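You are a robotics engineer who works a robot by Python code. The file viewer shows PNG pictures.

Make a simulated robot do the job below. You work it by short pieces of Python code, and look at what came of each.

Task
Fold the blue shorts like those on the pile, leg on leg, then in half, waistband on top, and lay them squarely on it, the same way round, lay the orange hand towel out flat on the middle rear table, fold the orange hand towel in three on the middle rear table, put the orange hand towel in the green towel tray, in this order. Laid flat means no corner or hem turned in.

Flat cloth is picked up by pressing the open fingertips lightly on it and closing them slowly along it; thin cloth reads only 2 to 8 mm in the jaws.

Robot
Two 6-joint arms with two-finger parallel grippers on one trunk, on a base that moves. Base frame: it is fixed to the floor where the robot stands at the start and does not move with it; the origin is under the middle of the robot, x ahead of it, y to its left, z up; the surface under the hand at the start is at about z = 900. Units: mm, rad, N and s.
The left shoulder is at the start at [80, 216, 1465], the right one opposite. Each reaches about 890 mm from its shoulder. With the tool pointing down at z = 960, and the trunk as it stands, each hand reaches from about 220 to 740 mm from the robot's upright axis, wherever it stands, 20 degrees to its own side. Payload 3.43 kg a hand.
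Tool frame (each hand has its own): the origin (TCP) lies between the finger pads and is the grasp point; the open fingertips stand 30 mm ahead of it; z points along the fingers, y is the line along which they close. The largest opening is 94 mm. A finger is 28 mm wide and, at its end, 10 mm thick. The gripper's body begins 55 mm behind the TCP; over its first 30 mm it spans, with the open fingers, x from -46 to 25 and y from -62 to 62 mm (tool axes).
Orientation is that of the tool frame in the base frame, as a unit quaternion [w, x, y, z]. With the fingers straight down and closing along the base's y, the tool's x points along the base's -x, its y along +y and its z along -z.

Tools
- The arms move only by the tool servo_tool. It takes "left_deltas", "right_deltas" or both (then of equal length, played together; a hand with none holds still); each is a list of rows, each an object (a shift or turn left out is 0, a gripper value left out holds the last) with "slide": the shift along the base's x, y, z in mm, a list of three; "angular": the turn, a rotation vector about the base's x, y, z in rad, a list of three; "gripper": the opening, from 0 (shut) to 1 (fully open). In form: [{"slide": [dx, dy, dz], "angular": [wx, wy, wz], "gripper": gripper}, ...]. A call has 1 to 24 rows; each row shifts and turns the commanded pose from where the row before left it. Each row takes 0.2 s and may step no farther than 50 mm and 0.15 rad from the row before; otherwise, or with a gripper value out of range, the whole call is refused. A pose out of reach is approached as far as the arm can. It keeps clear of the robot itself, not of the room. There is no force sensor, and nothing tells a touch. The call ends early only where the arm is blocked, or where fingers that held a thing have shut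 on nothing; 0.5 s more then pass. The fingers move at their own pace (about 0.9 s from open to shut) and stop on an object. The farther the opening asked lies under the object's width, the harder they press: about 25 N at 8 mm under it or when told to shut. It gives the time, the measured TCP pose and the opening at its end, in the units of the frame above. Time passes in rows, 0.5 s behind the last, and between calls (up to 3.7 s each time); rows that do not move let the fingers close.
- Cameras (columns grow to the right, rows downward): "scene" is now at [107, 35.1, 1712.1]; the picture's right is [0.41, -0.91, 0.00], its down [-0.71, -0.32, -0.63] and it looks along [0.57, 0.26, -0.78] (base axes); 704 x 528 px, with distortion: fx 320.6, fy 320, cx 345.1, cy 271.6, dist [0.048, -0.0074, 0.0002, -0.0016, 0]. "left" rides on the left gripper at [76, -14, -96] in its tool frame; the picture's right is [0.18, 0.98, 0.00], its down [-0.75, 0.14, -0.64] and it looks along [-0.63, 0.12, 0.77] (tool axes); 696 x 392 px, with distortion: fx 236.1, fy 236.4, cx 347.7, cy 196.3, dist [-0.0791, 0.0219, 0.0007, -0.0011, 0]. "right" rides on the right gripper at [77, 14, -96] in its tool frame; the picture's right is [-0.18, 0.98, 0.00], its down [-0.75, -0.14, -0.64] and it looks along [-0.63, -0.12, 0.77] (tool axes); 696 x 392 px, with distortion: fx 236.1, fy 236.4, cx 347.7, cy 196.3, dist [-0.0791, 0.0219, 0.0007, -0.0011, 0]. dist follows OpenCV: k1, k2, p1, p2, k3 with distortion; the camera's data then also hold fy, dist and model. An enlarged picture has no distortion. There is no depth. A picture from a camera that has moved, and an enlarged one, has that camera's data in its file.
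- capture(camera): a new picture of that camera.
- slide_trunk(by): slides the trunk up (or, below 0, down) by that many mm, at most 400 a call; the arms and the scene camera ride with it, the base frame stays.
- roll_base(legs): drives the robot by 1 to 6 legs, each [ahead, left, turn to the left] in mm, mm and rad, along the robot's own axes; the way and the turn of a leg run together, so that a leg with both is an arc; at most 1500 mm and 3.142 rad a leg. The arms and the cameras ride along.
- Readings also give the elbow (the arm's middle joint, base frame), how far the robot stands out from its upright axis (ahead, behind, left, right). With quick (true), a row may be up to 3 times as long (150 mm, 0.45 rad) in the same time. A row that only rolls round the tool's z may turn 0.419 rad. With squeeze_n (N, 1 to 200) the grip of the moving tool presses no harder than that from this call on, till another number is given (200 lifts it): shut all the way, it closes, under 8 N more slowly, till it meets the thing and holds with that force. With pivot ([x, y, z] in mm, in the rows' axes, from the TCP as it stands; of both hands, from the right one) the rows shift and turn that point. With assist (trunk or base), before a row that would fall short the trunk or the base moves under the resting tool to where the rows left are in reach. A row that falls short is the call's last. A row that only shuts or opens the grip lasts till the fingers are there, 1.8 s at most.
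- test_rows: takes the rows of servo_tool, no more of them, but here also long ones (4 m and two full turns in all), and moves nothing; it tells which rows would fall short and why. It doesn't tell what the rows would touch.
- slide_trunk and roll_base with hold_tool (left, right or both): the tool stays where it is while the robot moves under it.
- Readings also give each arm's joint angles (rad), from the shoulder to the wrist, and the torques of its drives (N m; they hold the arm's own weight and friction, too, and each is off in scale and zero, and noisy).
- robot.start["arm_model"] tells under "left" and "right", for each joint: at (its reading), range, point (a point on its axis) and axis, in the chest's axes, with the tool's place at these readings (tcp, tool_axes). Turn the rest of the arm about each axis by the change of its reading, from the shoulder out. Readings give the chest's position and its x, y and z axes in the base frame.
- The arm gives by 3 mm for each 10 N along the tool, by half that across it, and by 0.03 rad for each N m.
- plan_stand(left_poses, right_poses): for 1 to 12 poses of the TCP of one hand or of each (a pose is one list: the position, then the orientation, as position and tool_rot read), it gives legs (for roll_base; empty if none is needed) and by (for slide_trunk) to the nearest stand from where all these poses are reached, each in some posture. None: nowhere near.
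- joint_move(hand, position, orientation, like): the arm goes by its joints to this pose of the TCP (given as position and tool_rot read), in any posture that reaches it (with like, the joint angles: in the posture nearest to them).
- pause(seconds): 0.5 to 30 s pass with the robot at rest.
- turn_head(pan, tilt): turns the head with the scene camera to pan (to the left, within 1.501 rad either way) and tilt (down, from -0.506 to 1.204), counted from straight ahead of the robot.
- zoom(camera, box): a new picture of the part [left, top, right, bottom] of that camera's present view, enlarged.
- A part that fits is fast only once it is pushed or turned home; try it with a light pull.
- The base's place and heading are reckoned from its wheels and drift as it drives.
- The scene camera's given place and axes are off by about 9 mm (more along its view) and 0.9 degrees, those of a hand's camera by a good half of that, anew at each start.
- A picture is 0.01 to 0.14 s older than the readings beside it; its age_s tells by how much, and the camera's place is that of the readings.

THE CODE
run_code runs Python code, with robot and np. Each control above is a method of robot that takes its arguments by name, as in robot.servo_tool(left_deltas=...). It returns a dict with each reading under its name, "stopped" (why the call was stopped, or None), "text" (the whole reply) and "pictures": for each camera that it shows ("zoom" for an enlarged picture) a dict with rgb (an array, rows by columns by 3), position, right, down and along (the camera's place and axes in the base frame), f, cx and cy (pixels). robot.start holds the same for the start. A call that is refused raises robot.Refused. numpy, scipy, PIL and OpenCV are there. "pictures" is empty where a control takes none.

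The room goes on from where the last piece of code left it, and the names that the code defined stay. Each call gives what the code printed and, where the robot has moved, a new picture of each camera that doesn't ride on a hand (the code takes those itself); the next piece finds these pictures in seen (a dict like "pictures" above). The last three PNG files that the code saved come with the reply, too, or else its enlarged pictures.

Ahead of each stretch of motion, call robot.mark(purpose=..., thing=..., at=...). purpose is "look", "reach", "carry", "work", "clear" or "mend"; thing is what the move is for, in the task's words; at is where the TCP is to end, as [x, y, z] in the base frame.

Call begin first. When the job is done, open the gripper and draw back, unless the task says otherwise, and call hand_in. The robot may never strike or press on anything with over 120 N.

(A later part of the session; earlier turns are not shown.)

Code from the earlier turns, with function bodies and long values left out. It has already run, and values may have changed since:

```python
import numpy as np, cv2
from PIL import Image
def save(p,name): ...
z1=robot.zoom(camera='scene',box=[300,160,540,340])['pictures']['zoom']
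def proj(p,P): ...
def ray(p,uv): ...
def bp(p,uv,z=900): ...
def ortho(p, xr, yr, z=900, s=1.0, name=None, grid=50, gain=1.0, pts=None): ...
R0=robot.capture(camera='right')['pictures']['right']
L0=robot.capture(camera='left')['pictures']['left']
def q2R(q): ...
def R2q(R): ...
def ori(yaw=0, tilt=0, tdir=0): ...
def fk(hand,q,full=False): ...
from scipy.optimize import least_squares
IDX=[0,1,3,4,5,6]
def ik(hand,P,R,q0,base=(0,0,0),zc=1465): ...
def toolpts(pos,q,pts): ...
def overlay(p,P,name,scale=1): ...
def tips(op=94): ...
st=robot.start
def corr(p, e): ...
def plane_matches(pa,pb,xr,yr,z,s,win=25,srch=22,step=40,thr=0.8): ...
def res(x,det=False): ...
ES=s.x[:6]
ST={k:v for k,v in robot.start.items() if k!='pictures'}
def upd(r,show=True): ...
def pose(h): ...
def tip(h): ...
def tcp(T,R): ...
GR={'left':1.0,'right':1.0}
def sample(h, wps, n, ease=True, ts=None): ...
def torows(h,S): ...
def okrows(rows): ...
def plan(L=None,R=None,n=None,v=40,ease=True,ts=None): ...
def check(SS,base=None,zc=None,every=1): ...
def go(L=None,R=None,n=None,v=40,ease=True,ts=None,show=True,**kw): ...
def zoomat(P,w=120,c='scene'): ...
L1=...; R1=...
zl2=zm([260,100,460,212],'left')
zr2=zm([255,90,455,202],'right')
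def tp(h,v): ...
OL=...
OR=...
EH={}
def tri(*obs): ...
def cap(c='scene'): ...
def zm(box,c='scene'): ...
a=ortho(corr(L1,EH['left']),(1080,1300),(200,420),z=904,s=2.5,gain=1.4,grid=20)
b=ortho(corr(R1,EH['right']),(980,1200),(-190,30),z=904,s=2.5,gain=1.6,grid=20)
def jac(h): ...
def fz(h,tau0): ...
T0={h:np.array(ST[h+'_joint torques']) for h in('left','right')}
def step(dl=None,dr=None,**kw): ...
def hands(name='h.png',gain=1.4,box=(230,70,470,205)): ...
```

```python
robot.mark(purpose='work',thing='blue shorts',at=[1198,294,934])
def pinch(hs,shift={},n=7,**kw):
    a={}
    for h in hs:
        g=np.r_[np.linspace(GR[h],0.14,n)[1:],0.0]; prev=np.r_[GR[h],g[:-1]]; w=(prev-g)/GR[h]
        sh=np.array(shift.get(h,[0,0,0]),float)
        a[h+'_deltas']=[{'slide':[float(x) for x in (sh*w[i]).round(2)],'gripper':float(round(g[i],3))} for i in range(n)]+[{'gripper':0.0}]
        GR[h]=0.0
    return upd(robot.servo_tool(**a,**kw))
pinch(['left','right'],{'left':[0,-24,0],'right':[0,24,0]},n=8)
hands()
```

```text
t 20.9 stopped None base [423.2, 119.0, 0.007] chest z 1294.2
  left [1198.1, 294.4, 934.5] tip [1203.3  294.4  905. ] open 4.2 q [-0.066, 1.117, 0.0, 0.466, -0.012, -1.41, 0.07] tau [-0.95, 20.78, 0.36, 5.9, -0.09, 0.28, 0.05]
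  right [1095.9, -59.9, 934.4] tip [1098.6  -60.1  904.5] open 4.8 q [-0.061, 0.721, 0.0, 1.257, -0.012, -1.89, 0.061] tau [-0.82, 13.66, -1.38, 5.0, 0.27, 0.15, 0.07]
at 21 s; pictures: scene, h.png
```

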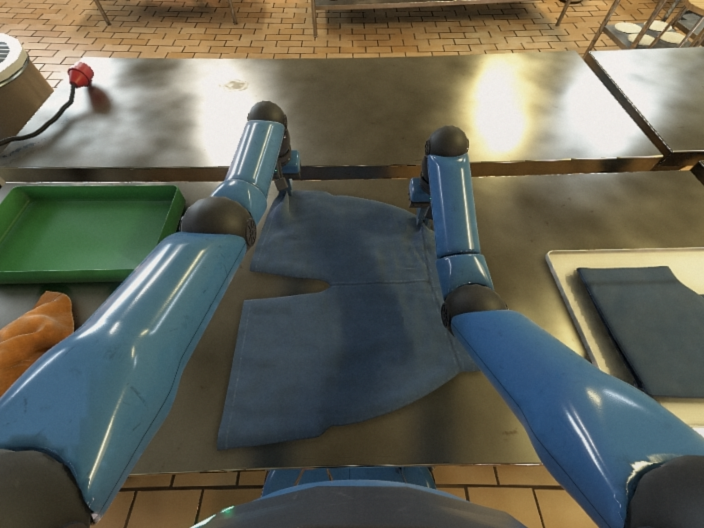

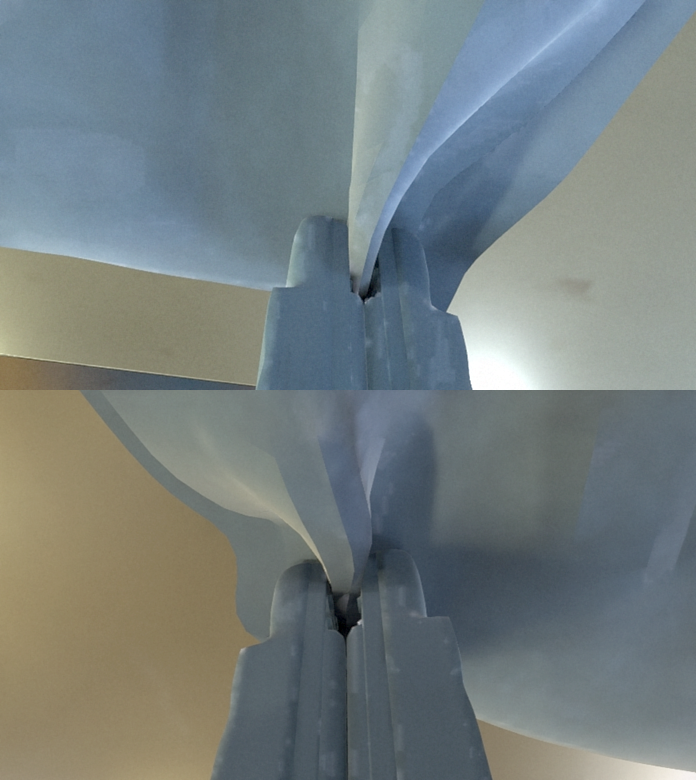

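```python
Lw=[([1185,293,975],ori(0,17)),([1115,291,1080],ori(0,28)),([1000,288,1153],ori(0,40))]
Rw=[([1090,-60,942],ori(0,13)),([1060,-60,995],ori(0,25)),([1005,-60,1033],ori(0,40))]
ts=[.25,.62,1]
out,SS=plan(Lw,Rw,n=12,ts=ts); check(SS); print(okrows(out['left_deltas']),okrows(out['right_deltas']))
t=robot.test_rows(**out)['text']; print(t)
if 'would fall short' not in t:
    robot.mark(purpose='work',thing='blue shorts',at=[981,288,1176])
    go(Lw,Rw,n=12,ts=ts)
    Image.fromarray(np.vstack([cap('left')['rgb'],cap('right')['rgb']])).save('h.png')
```

```text
left 12 rows; worst 36.6 qmin [-0.15  0.53  0.    0.62 -0.12 -2.01  0.04] qmax [-0.07  1.06  0.    2.33 -0.01 -1.49  0.07] elbow low [ 715.  305. 1001.]
right 12 rows; worst 0.0 qmin [-0.1   0.33  0.    1.31 -0.07 -1.96  0.06] qmax [-0.06  0.71  0.    2.26 -0.01 -1.89  0.06] elbow low [656. -80. 963.]
True True
left hand would fall short: row 8, 9, 10, 11, 12 (row 8: joint 5 at its end (1 is at the shoulder); short by 14.0 mm and 0.017 rad; the last pose is in reach with the trunk moved by 100.0 mm; with assist the robot looks for a place from which the rows are in reach)
at 21 s; pictures: scene
```

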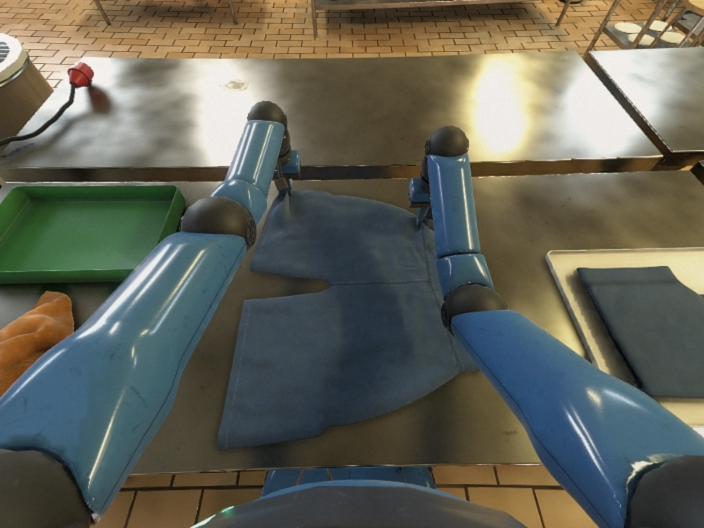

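```python
robot.mark(purpose='work',thing='blue shorts',at=[981,288,1176])
go([([1155,293,950],ori(0,15))],[([1056,-60,918],ori(0,10))],n=4,show=False)
upd(robot.slide_trunk(by=100))
Lw=[([1085,290,1110],ori(0,28)),([1000,288,1153],ori(0,40))]
Rw=[([1032,-60,1028],ori(0,24)),([1005,-60,1035],ori(0,38))]
out,SS=plan(Lw,Rw,n=7,ts=[.5,1]); check(SS); print(okrows(out['left_deltas']),okrows(out['right_deltas']))
t=robot.test_rows(**out)['text']; print(t)
if 'would fall short' not in t and min(ST['left_opening'],ST['right_opening'])>1.5:
    go(Lw,Rw,n=7,ts=[.5,1])
Image.fromarray(np.vstack([cap('left')['rgb'],cap('right')['rgb']])).save('h.png')
```

```text
t 24.1 stopped None base [423.2, 119.0, 0.007] chest z 1394.5
  left [1148.4, 292.9, 1075.5] tip [1156.1  292.8 1046.5] open 3.8 q [-0.075, 0.813, 0.0, 1.196, -0.016, -1.752, 0.063] tau [-0.04, 21.0, 0.43, 7.45, -0.2, 0.22, -0.01]
  right [1050.8, -60.0, 1042.7] tip [1056.   -60.  1013.2] open 4.5 q [-0.066, 0.552, 0.0, 1.588, -0.012, -1.965, 0.072] tau [0.64, 14.54, -1.6, 6.32, -0.07, 0.12, 0.04]
left 7 rows; worst 0.0 qmin [-0.14  0.38  0.    1.32 -0.09 -1.95  0.07] qmax [-0.08  0.77  0.    2.27 -0.02 -1.79  0.07] elbow low [ 667.  313. 1071.]
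right 7 rows; worst 0.0 qmin [-0.09  0.15  0.    1.64 -0.06 -1.94  0.07] qmax [-0.07  0.52  0.    2.12 -0.02 -1.62  0.08] elbow low [ 596.  -87. 1042.]
True True
every row is in reach
t 26.4 stopped None base [423.2, 119.0, 0.007] chest z 1394.5
  left [979.9, 288.3, 1176.2] tip [ 999.1  288.2 1153.2] open 3.8 q [-0.138, 0.368, 0.0, 2.288, -0.087, -1.962, 0.068] tau [0.02, 12.99, 0.4, 4.82, -0.14, 0.73, 0.01]
  right [986.5, -60.0, 1059.9] tip [1004.9  -59.9 1036.2] open 4.5 q [-0.096, 0.152, 0.0, 2.135, -0.059, -1.627, 0.072] tau [0.34, 9.22, -1.71, 5.77, -0.02, 0.6, 0.07]
at 27 s; pictures: scene, h.png
```

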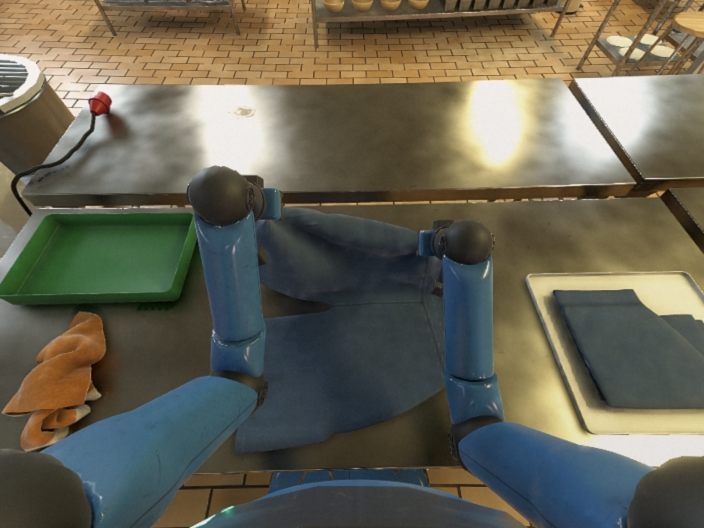

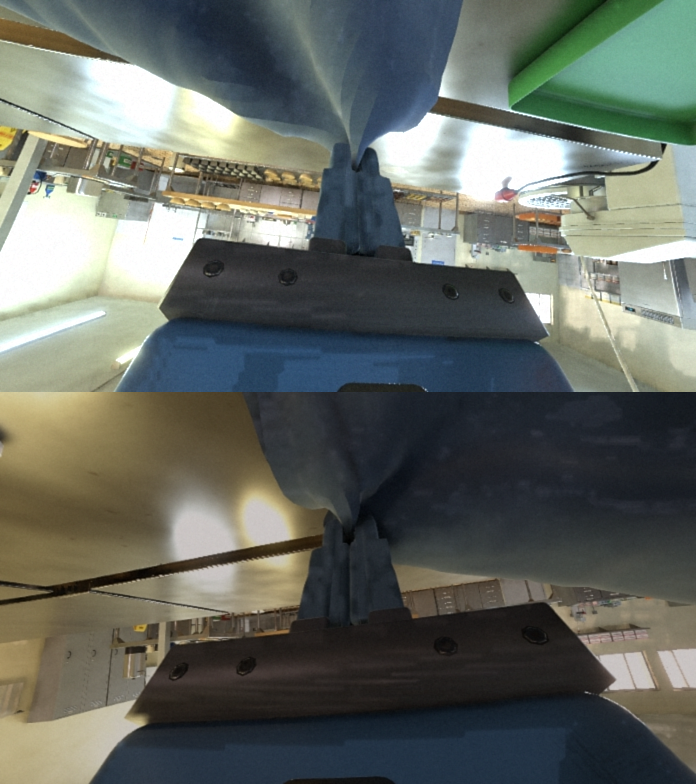

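```python
robot.mark(purpose='work',thing='blue shorts',at=[780,288,1176])
upd(robot.roll_base(legs=[[-200,0,0]]))
S3=cap()
Image.fromarray(np.vstack([cap('left')['rgb'],cap('right')['rgb']])).save('h.png')
ortho(S3,(520,1300),(-250,450),z=903,s=1.2,name='o0.png',gain=1.3)
```

```text
t 29.1 stopped None base [230.8, 120.5, 0.001] chest z 1394.5
  left [782.7, 286.2, 1177.1] tip [ 802.   286.  1154.1] open 3.8 q [-0.136, 0.37, 0.0, 2.286, -0.087, -1.962, 0.068] tau [-0.22, 12.42, 0.43, 5.06, -0.21, 0.85, 0.01]
  right [788.9, -61.9, 1060.7] tip [ 807.3  -61.8 1037. ] open 4.5 q [-0.096, 0.154, 0.0, 2.133, -0.059, -1.628, 0.072] tau [0.46, 8.64, -1.17, 6.19, -0.04, 0.65, 0.09]
at 30 s; pictures: scene, h.png, o0.png
```

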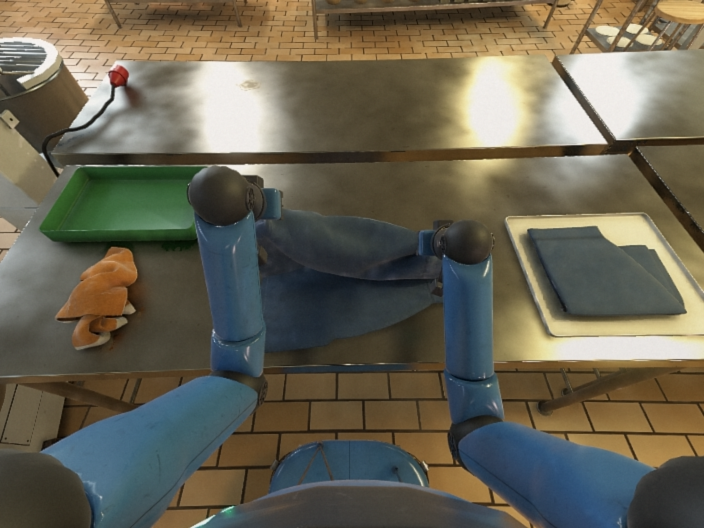

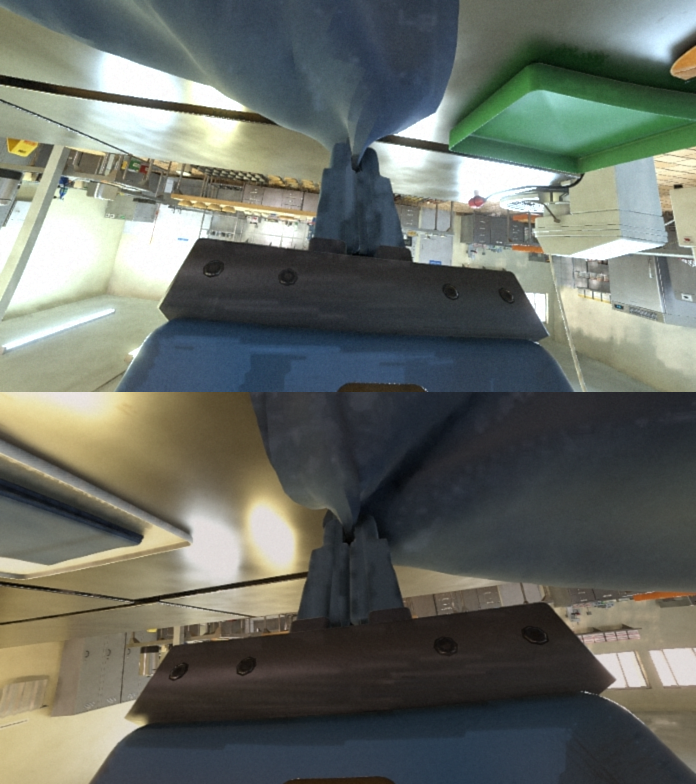

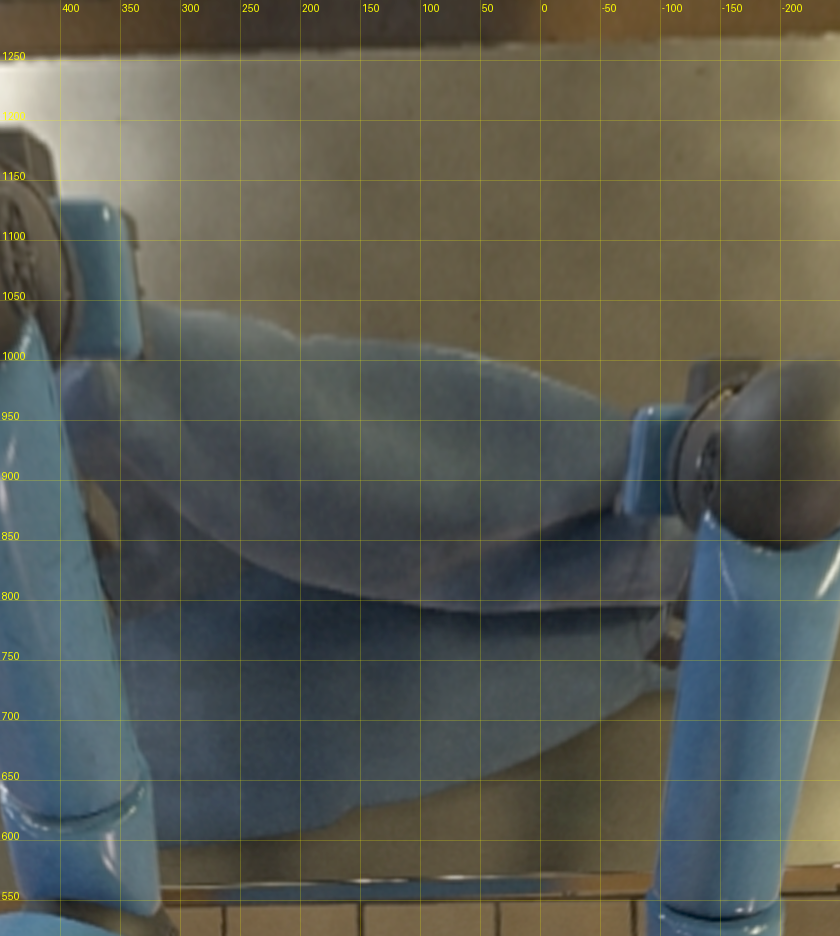

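```python
def bright(p,name,gain=1.6):
    im=np.asarray(p['rgb'] if isinstance(p,dict) else p); Image.fromarray(np.clip(255*(im/255.)**(1/gain),0,255).astype(np.uint8)).save(name)
zc=zm([240,190,460,355]); bright(zc,'g1.png',1.8)
bright(np.vstack([cap('left')['rgb'],cap('right')['rgb']]),'h.png',2.0)
for t in(55,70,85,100):
  for h,T in(('left',[620,290,945]),('right',[735,-62,960])):
    R=ori(0,t); q,e,pts=ik(h,tcp(T,R),R,ST[h+'_joint angles'],ST['robot x, y, heading'],1394)
    print(t,h,round(e,1),q.round(2),'elbow',pts[3].round(),'wrist',pts[5].round(),'cam low',(tcp(T,R)+R.apply([98,0,-88])).round())
```

```text
55 left 0.0 [-0.38 -0.66  0.    2.33 -0.44 -0.79  0.54] elbow [ 130.  407. 1086.] wrist [ 428.  290. 1080.] cam low [467. 290. 932.]
55 right 0.0 [-0.14 -0.33  0.    2.19 -0.15 -0.91  0.17] elbow [ 231. -107. 1039.] wrist [ 543.  -62. 1095.] cam low [582. -62. 947.]
70 left 0.0 [-0.48 -0.72  0.    2.18 -1.05 -0.52  1.16] elbow [ 123.  434. 1097.] wrist [ 399.  290. 1025.] cam low [476. 290. 893.]
70 right 0.0 [-0.16 -0.42  0.    2.08 -0.34 -0.47  0.36] elbow [ 199. -113. 1048.] wrist [ 514.  -62. 1040.] cam low [591. -62. 908.]
85 left 0.0 [-0.55 -0.7   0.    1.98 -1.87 -0.58  1.98] elbow [ 136.  443. 1093.] wrist [386. 290. 966.] cam low [494. 290. 858.]
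85 right 0.0 [-0.17 -0.43  0.    1.9  -1.65 -0.17  1.67] elbow [ 193. -116. 1050.] wrist [501. -62. 980.] cam low [609. -62. 873.]
100 left 0.0 [-0.54 -0.61  0.    1.73  0.76  0.82 -0.68] elbow [ 157.  427. 1077.] wrist [389. 290. 904.] cam low [521. 290. 828.]
100 right 0.0 [-0.17 -0.38  0.    1.66  0.36  0.49 -0.35] elbow [ 213. -112. 1044.] wrist [504. -62. 919.] cam low [636. -62. 843.]
at 31 s; pictures: g1.png, h.png
```

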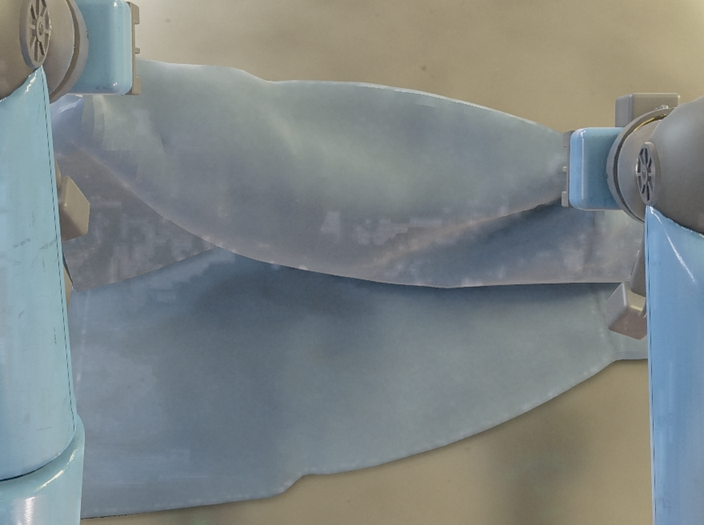

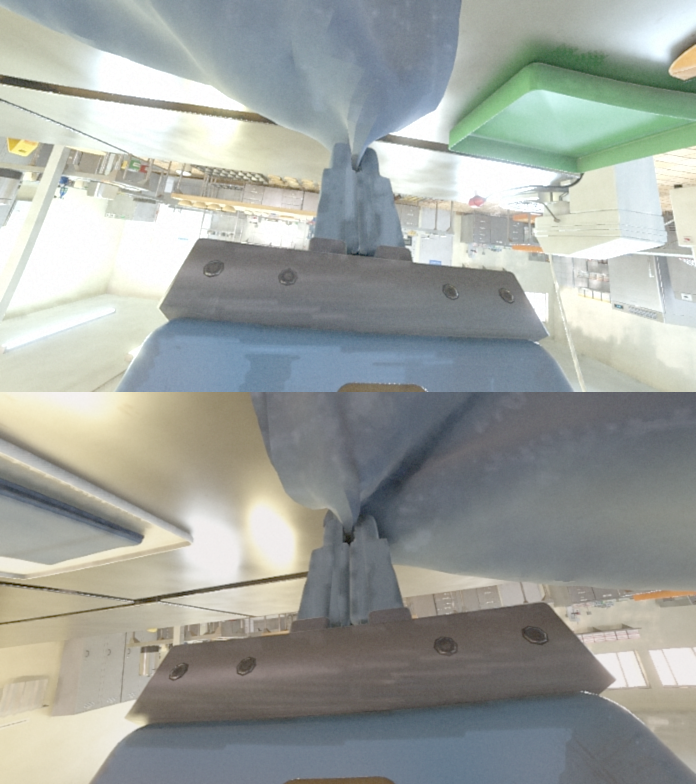

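```python
Lw=[([700,289,1085],ori(0,60)),([636,291,962],ori(0,74))]
Rw=[([780,-62,1010],ori(0,57)),([760,-62,975],ori(0,70))]
out,SS=plan(Lw,Rw,n=11,ts=[.5,1]); check(SS); print(okrows(out['left_deltas']),okrows(out['right_deltas']))
t=robot.test_rows(**out)['text']; print(t)
if 'would fall short' not in t:
    robot.mark(purpose='work',thing='blue shorts',at=[607,291,970])
    go(Lw,Rw,n=11,ts=[.5,1])
    zc=zm([210,220,470,415]); bright(zc,'g1.png',1.5)
    bright(np.vstack([cap('left')['rgb'],cap('right')['rgb']]),'h.png',1.3)
```

```text
left 11 rows; worst 0.0 qmin [-0.43 -0.69  0.    2.17 -1.11 -1.92  0.07] qmax [-0.15  0.3   0.    2.56 -0.1  -0.46  1.19] elbow low [ 317.  335. 1030.]
right 11 rows; worst 0.0 qmin [-0.14 -0.35  0.    2.08 -0.27 -1.57  0.07] qmax [-0.09  0.11  0.    2.21 -0.06 -0.53  0.28] elbow low [ 321.  -94. 1030.]
True True
every row is in reach
t 33.4 stopped None base [231.2, 120.4, 0.001] chest z 1394.5
  left [608.6, 290.3, 969.3] tip [637.4 290.3 961. ] open 3.8 q [-0.408, -0.689, 0.0, 2.171, -1.096, -0.443, 1.175] tau [-0.33, -2.54, 0.38, 7.56, -0.63, -0.01, 0.01]
  right [732.7, -61.1, 985.0] tip [760.9 -61.1 974.6] open 4.5 q [-0.154, -0.342, 0.0, 2.077, -0.29, -0.539, 0.304] tau [1.14, 3.42, -1.42, 7.86, -0.21, 0.77, 0.05]
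at 34 s; pictures: scene, g1.png, h.png
```

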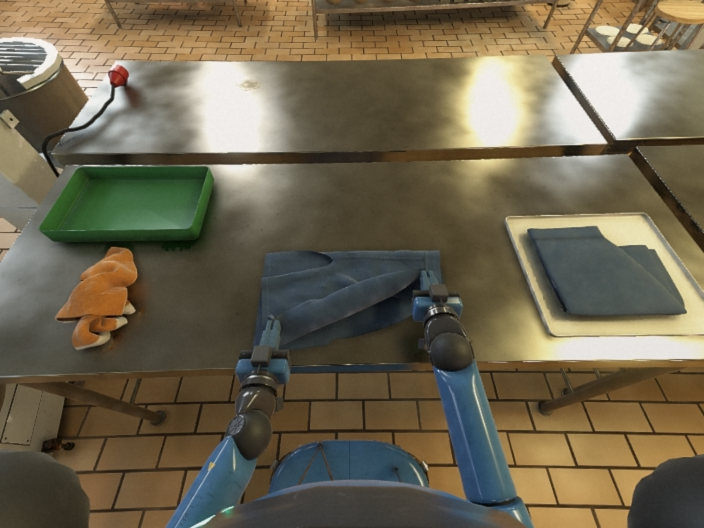

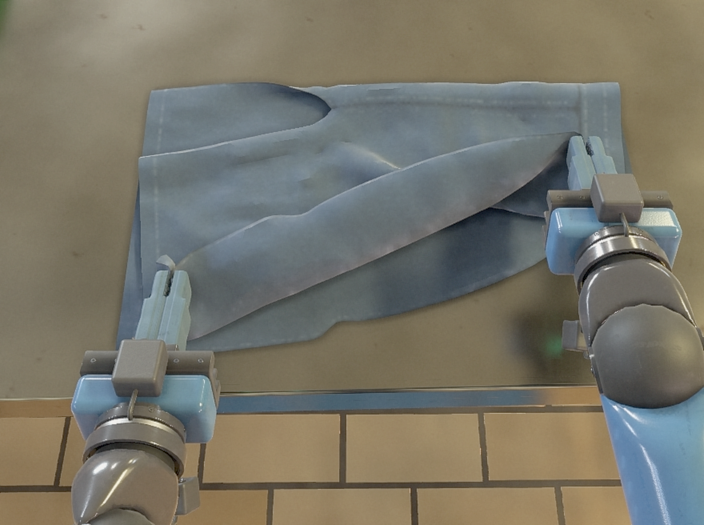

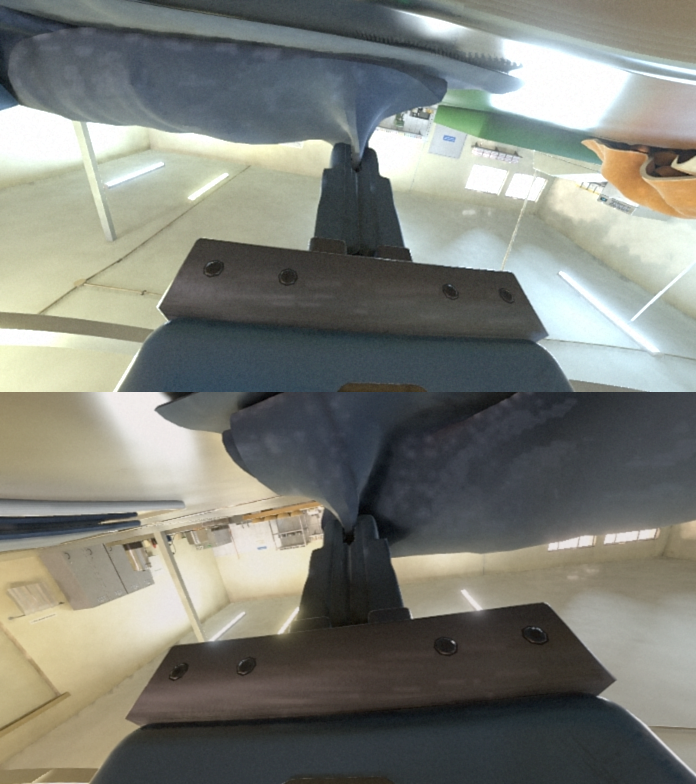

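```python
ortho(zc,(520,1000),(-200,420),z=908,s=1.6,name='o0.png',gain=1.5)
```

```text
at 34 s; pictures: o0.png
```

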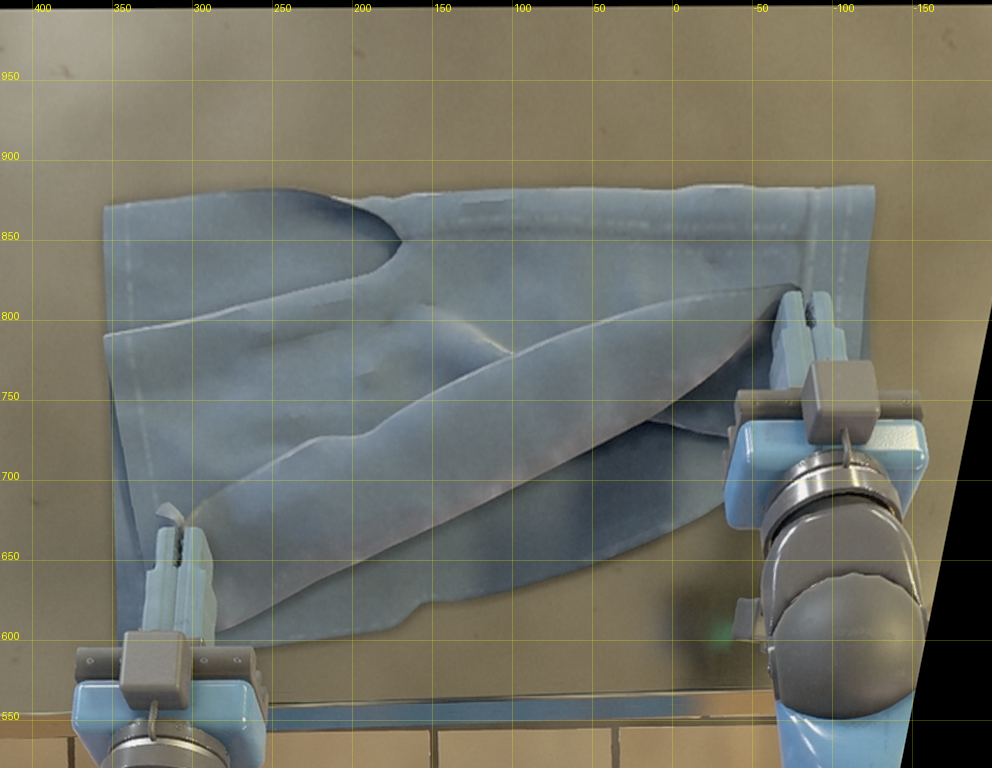

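```python
Lw=[([720,290,1085],ori(0,74)),([900,289,1168],ori(0,74)),([815,291,1110],ori(0,78)),([745,293,1010],ori(0,82))]
Rw=[([815,-61,1040],ori(0,72)),([918,-61,1074],ori(0,72)),([875,-62,1045],ori(0,75)),([835,-62,998],ori(0,78))]
ts=[.25,.55,.77,1]
out,SS=plan(Lw,Rw,n=20,ts=ts,ease=False); check(SS); print(okrows(out['left_deltas']),okrows(out['right_deltas']))
t=robot.test_rows(**out)['text']; print(t)
if 'would fall short' not in t:
    robot.mark(purpose='mend',thing='blue shorts',at=[715,293,1014])
    go(Lw,Rw,n=20,ts=ts,ease=False)
    zc=zm([210,200,470,395]); bright(zc,'g1.png',1.5)
    bright(np.vstack([cap('left')['rgb'],cap('right')['rgb']]),'h.png',1.3)
    ortho(zc,(520,1000),(-200,420),z=908,s=1.6,name='o0.png',gain=1.5)
```

```text
left 20 rows; worst 0.0 qmin [-0.39 -0.67  0.    2.09 -0.9  -1.02  0.11] qmax [-0.13  0.2   0.    2.43 -0.15 -0.32  0.96] elbow low [ 308.  337. 1030.]
right 20 rows; worst 0.0 qmin [-0.14 -0.32  0.    1.9  -0.29 -0.77  0.11] qmax [-0.09  0.13  0.    2.13 -0.12 -0.39  0.29] elbow low [ 308.  -96. 1030.]
True True
every row is in reach
t 39.1 stopped None base [231.2, 120.4, 0.001] chest z 1394.5
  left [715.2, 293.3, 1015.1] tip [ 744.9  293.3 1010.9] open 3.8 q [-0.201, -0.417, 0.0, 2.091, -0.684, -0.312, 0.688] tau [-0.39, 2.22, 0.38, 8.44, -0.37, 0.86, 0.03]
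  right [805.8, -63.1, 1005.1] tip [835.1 -63.2 998.9] open 4.5 q [-0.115, -0.164, 0.0, 1.904, -0.307, -0.396, 0.305] tau [0.61, 5.71, -1.21, 7.4, -0.18, 0.94, 0.15]
at 39 s; pictures: scene, g1.png, h.png, o0.png
```

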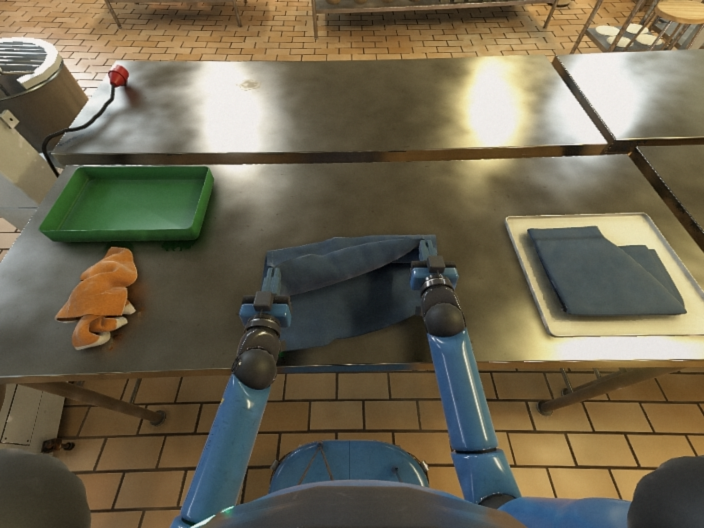

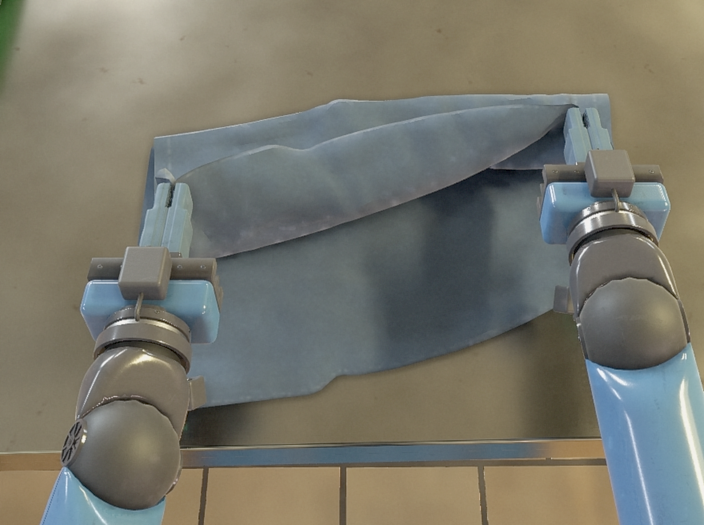

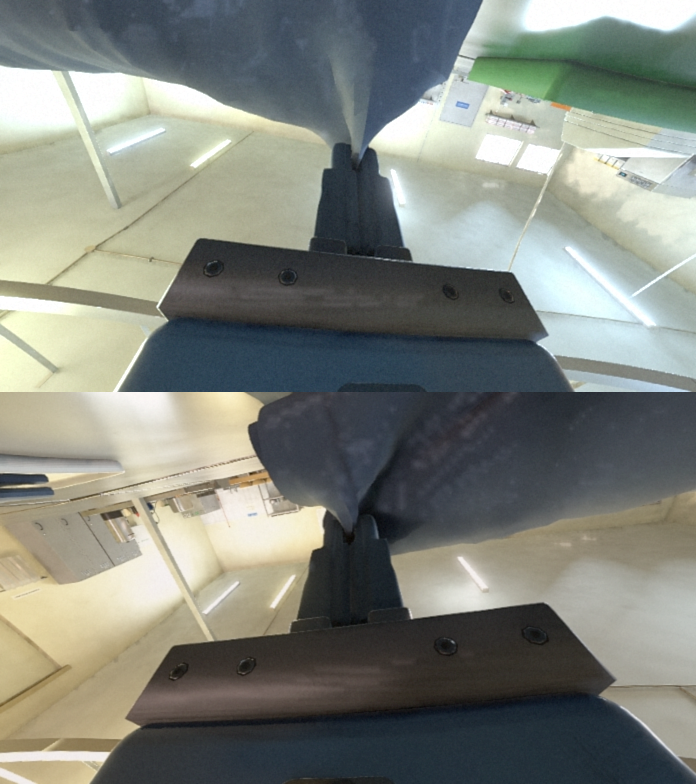

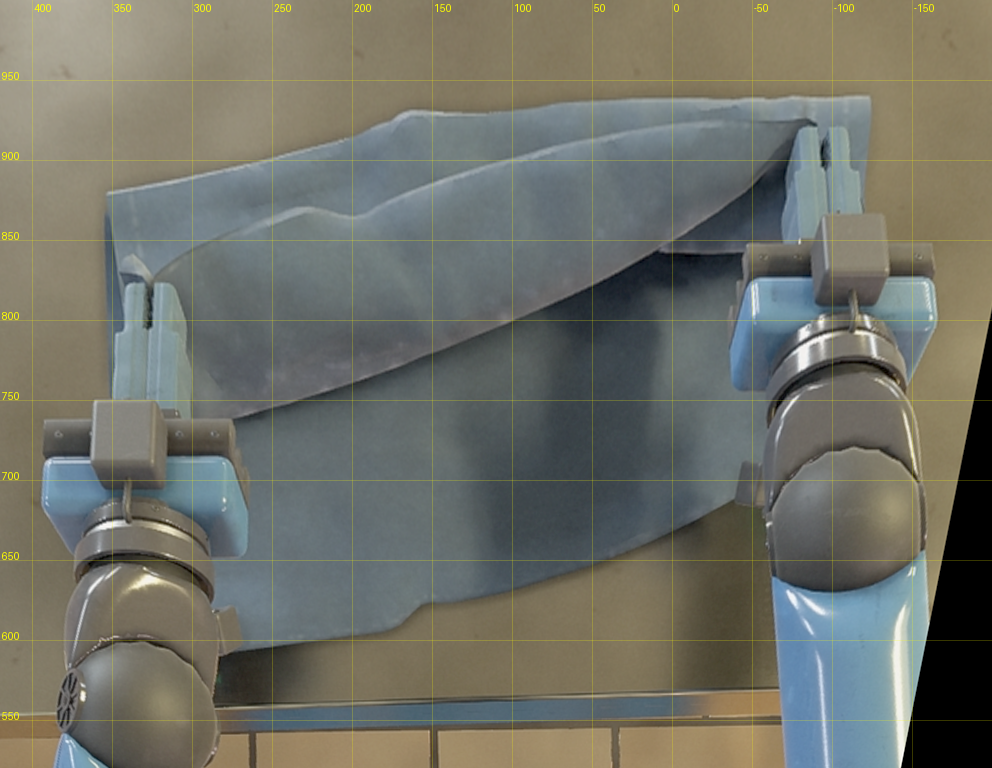

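```python
robot.mark(purpose='work',thing='blue shorts',at=[692,295,976])
go([([721,295,965],ori(0,68))],[([812,-64,965],ori(0,68))],n=4,show=False)
zc=zm([210,200,470,395]); ortho(zc,(520,1000),(-200,420),z=908,s=1.6,name='o0.png',gain=1.5)
```

```text
at 41 s; pictures: scene, o0.png
```

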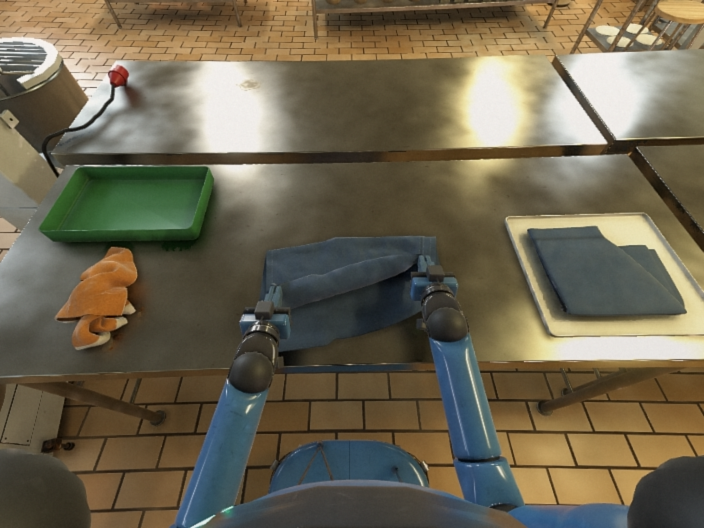

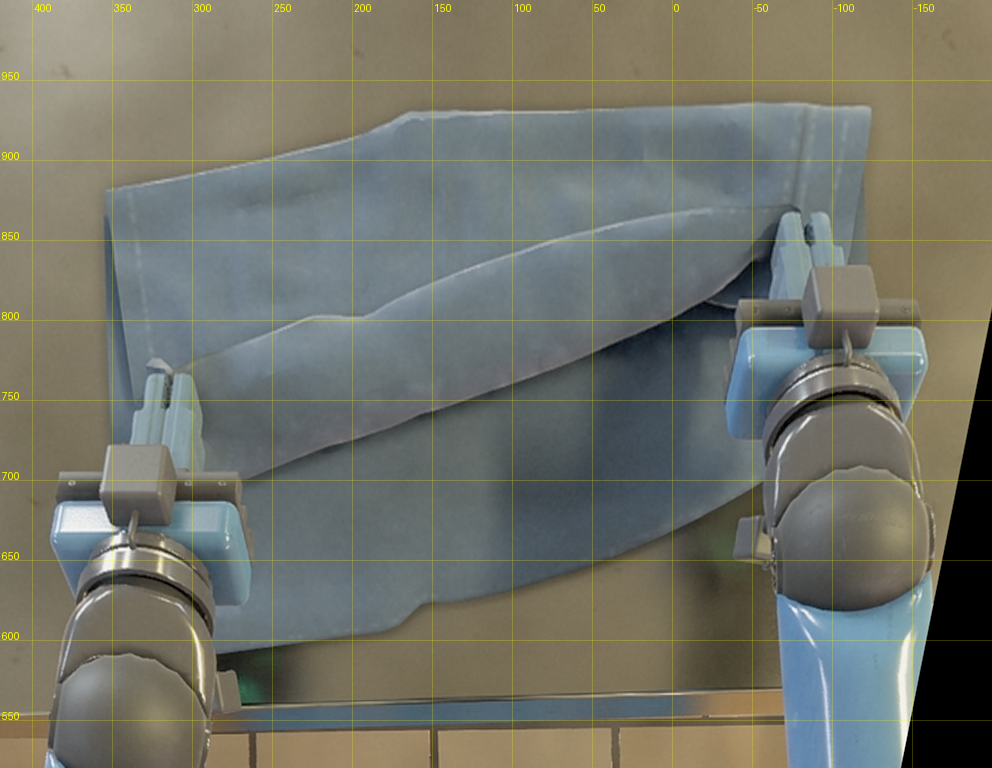

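```python
robot.mark(purpose='clear',thing='blue shorts',at=[600,300,1070])
upd(robot.servo_tool(left_deltas=[{'slide':[-7,0,0]},{'gripper':0.6}],right_deltas=[{'slide':[-10,0,0]},{'gripper':0.6}]),False)
GR['left']=GR['right']=0.6
go([([660,298,1000],ori(0,66)),([640,300,1050],ori(0,55))],[([745,-66,1005],ori(0,66)),([700,-70,1060],ori(0,55))],n=6)
zc=zm([210,200,470,395]); ortho(zc,(520,1000),(-200,420),z=908,s=1.6,name='o0.png',gain=1.5)
bright(np.vstack([cap('left')['rgb'],cap('right')['rgb']]),'h.png',1.3)
```

```text
t 44.4 stopped None base [231.2, 120.4, 0.001] chest z 1394.5
  left [617.2, 299.6, 1053.7] tip [ 642.5  299.7 1037.6] open 56.3 q [-0.258, -0.578, 0.0, 2.56, -0.258, -1.009, 0.283] tau [-0.41, -1.1, 0.4, 7.69, -0.31, 0.93, 0.0]
  right [675.8, -69.9, 1076.9] tip [ 700.4  -69.8 1059.7] open 57.0 q [-0.133, -0.323, 0.0, 2.519, -0.112, -1.244, 0.115] tau [0.41, 2.38, -1.78, 6.67, -0.02, 0.8, 0.06]
at 44 s; pictures: scene, o0.png, h.png
```

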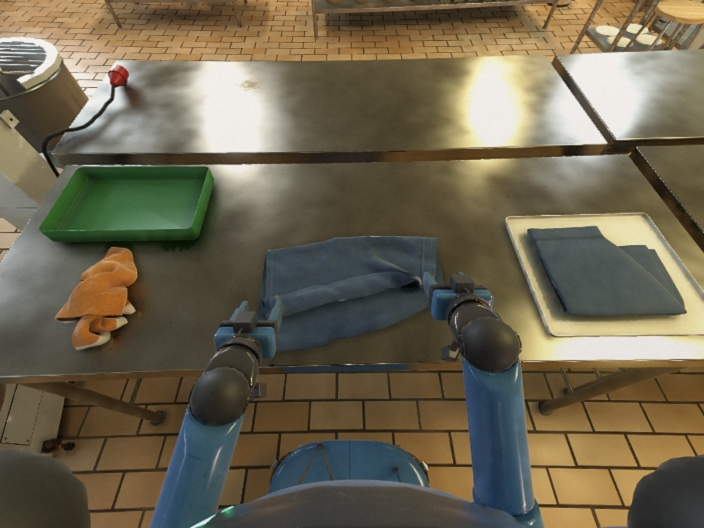

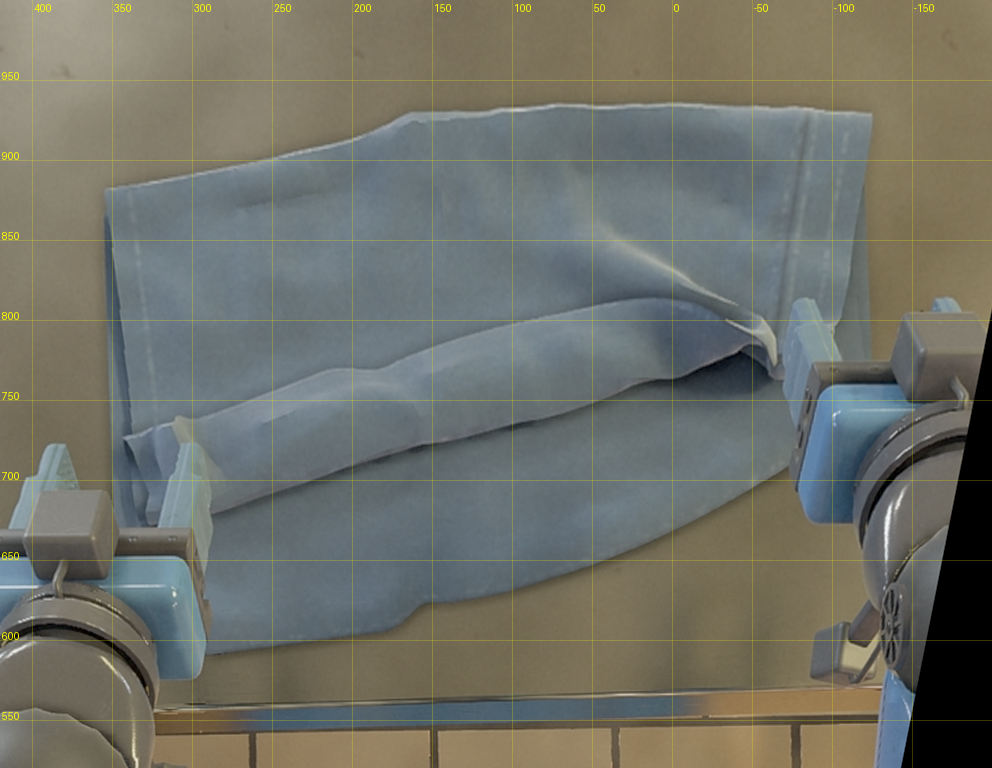

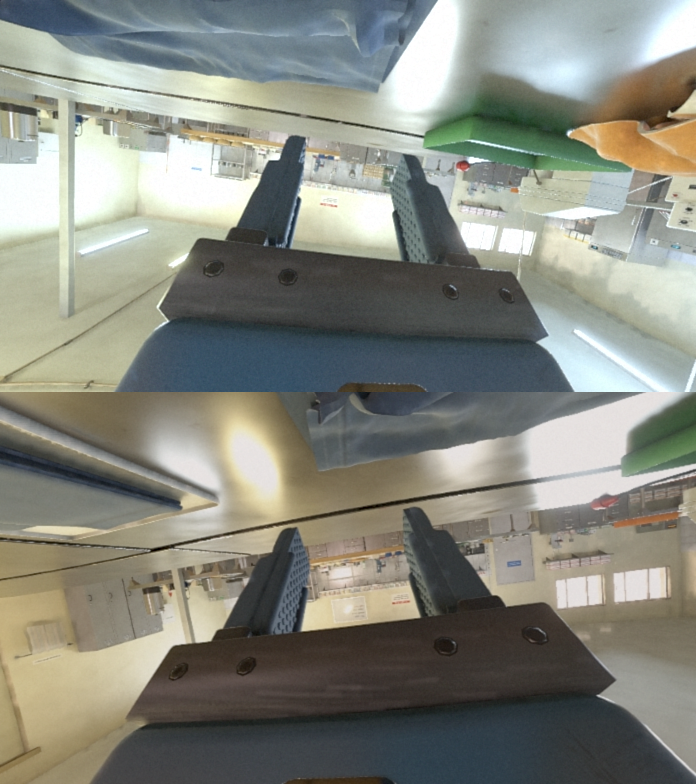

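```python
z_a=zm([250,255,350,330]); z_b=zm([350,245,450,320]); bright(z_a,'g1.png',1.6); bright(z_b,'g2.png',1.6)
hl=zm([0,0,460,259],'left'); hr=zm([270,0,696,240],'right')
bright(np.vstack([hl['rgb'][:220],hr['rgb'][:220]]),'h.png',1.5)
```

```text
at 44 s; pictures: g1.png, g2.png, h.png
```

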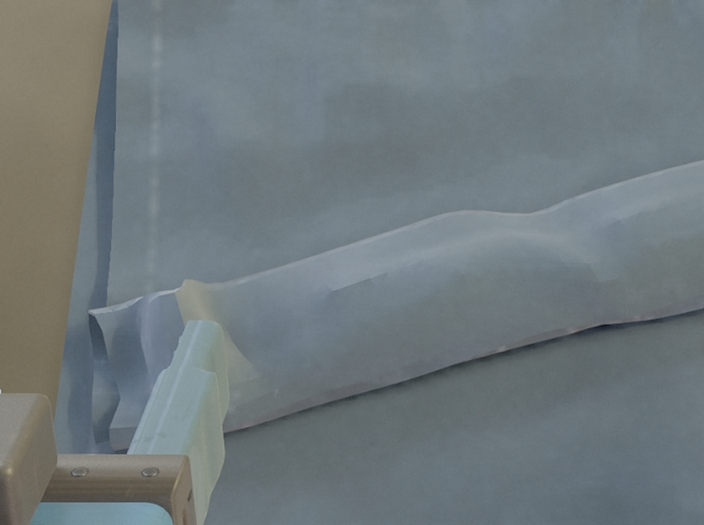

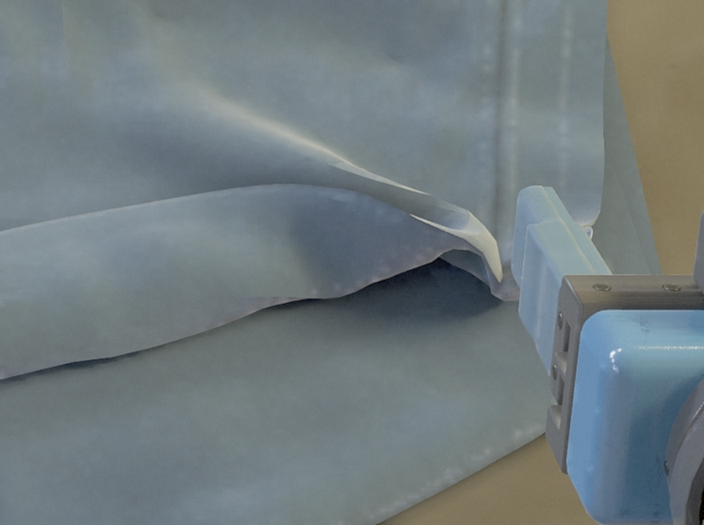

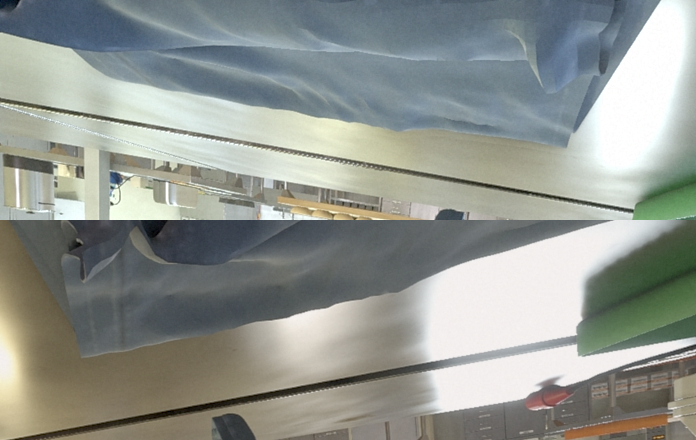

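```python
RL=ori(12,14); RR=ori(8,14)
Lw=[([750,285,985],ori(8,30),0.9),([790,272,940],RL,1.0),([790,272,917],RL,1.0)]
Rw=[([800,-10,990],ori(5,30),0.9),([845,35,940],RR,1.0),([845,35,917],RR,1.0)]
out,SS=plan(Lw,Rw,v=35); check(SS)
for h,T,R in(('left',[580,255,915],RL),('right',[630,20,915],RR)):
    print(ik(h,tcp(T,R),R,ST[h+'_joint angles'],ST['robot x, y, heading'],1394)[:2])
t=robot.test_rows(**out)['text']; print(t)
if 'would fall short' not in t:
    robot.mark(purpose='mend',thing='blue shorts',at=[783,272,946])
    go(Lw,Rw,v=35)
    bright(np.vstack([cap('left')['rgb'],cap('right')['rgb']]),'h.png',1.5)
```

```text
left 10 rows; worst 0.0 qmin [-0.25 -0.49  0.    1.75 -0.23 -1.8   0.23] qmax [-0.15  0.26  0.    2.54 -0.04 -1.12  0.35] elbow low [ 293.  339. 1031.]
right 10 rows; worst 0.0 qmin [-0.27 -0.26  0.    1.47 -0.12 -1.72  0.1 ] qmax [-0.14  0.43  0.    2.47 -0.06 -1.32  0.12] elbow low [ 322.  -93. 1031.]
(array([-0.3655533 , -0.30753999,  0.        ,  2.33019125, -0.0884718 ,
       -1.79304453,  0.54453476]), np.float64(2.1070307330192847e-13))
(array([-0.41350746, -0.13720634,  0.        ,  2.18456432, -0.10067896,
       -1.82218492,  0.23858422]), np.float64(5.773804360634787e-10))
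every row is in reach
t 46.9 stopped None base [231.2, 120.4, 0.001] chest z 1394.5
  left [782.4, 272.3, 946.1] tip [789.7 272.2 917. ] open 92.5 q [-0.147, 0.239, 0.0, 1.745, -0.033, -1.742, 0.342] tau [-0.28, 12.75, 0.38, 6.8, -0.09, 0.33, -0.04]
  right [837.6, 35.2, 945.4] tip [844.9  35.2 916.3] open 92.5 q [-0.271, 0.422, 0.0, 1.47, -0.068, -1.656, 0.12] tau [-0.18, 13.1, -1.29, 6.64, -0.05, 0.19, 0.07]
at 47 s; pictures: scene, h.png
```

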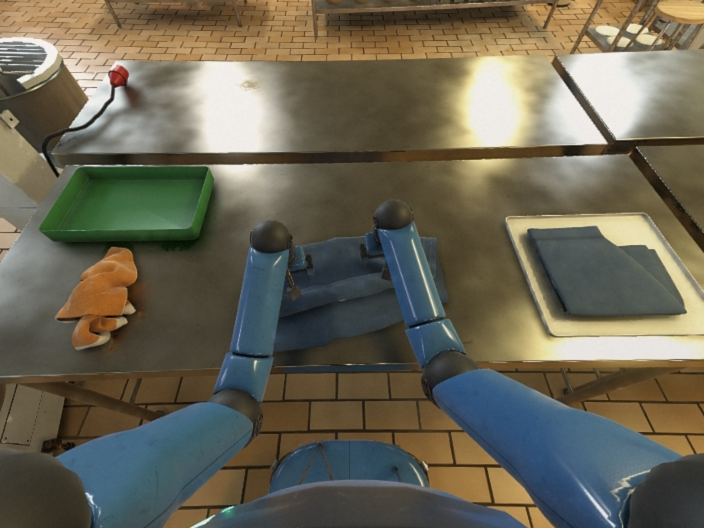

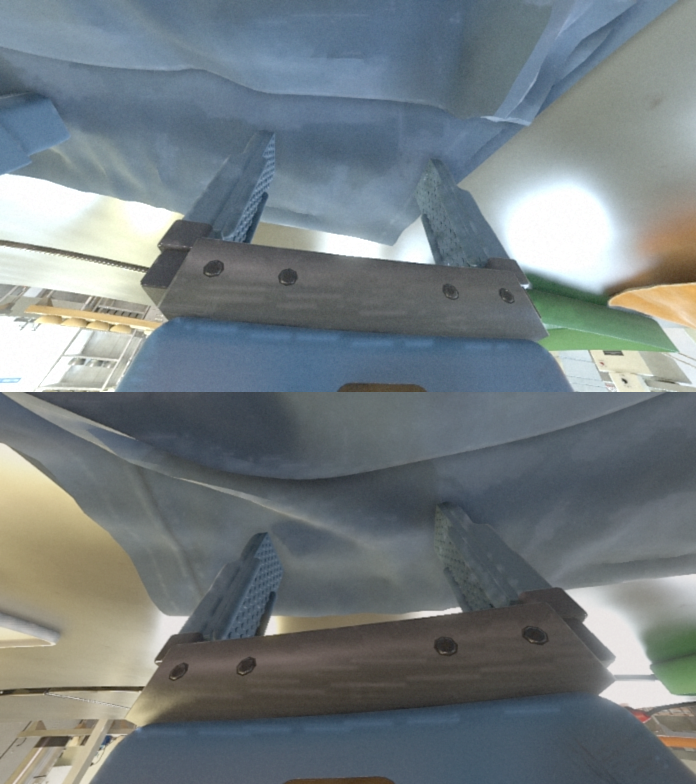

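```python
robot.mark(purpose='mend',thing='blue shorts',at=[670,262,946])
go([([680,263,916.5],RL)],[([745,28,916.5],RR)],n=6)
bright(np.vstack([cap('left')['rgb'],cap('right')['rgb']]),'h.png',1.5)
zc=zm([210,200,470,395]); ortho(zc,(520,1000),(-200,420),z=908,s=1.6,name='o0.png',gain=1.5)
```

```text
t 48.7 stopped None base [231.2, 120.4, 0.001] chest z 1394.5
  left [672.8, 262.5, 945.4] tip [680.1 262.4 916.3] open 92.5 q [-0.225, -0.042, 0.0, 2.093, -0.052, -1.808, 0.414] tau [-0.08, 7.55, 0.41, 6.59, -0.04, 0.12, -0.04]
  right [738.0, 27.5, 945.6] tip [745.3  27.5 916.5] open 92.5 q [-0.319, 0.161, 0.0, 1.852, -0.082, -1.777, 0.155] tau [0.5, 9.36, -1.29, 5.97, 0.02, 0.11, 0.0]
at 49 s; pictures: scene, h.png, o0.png
```

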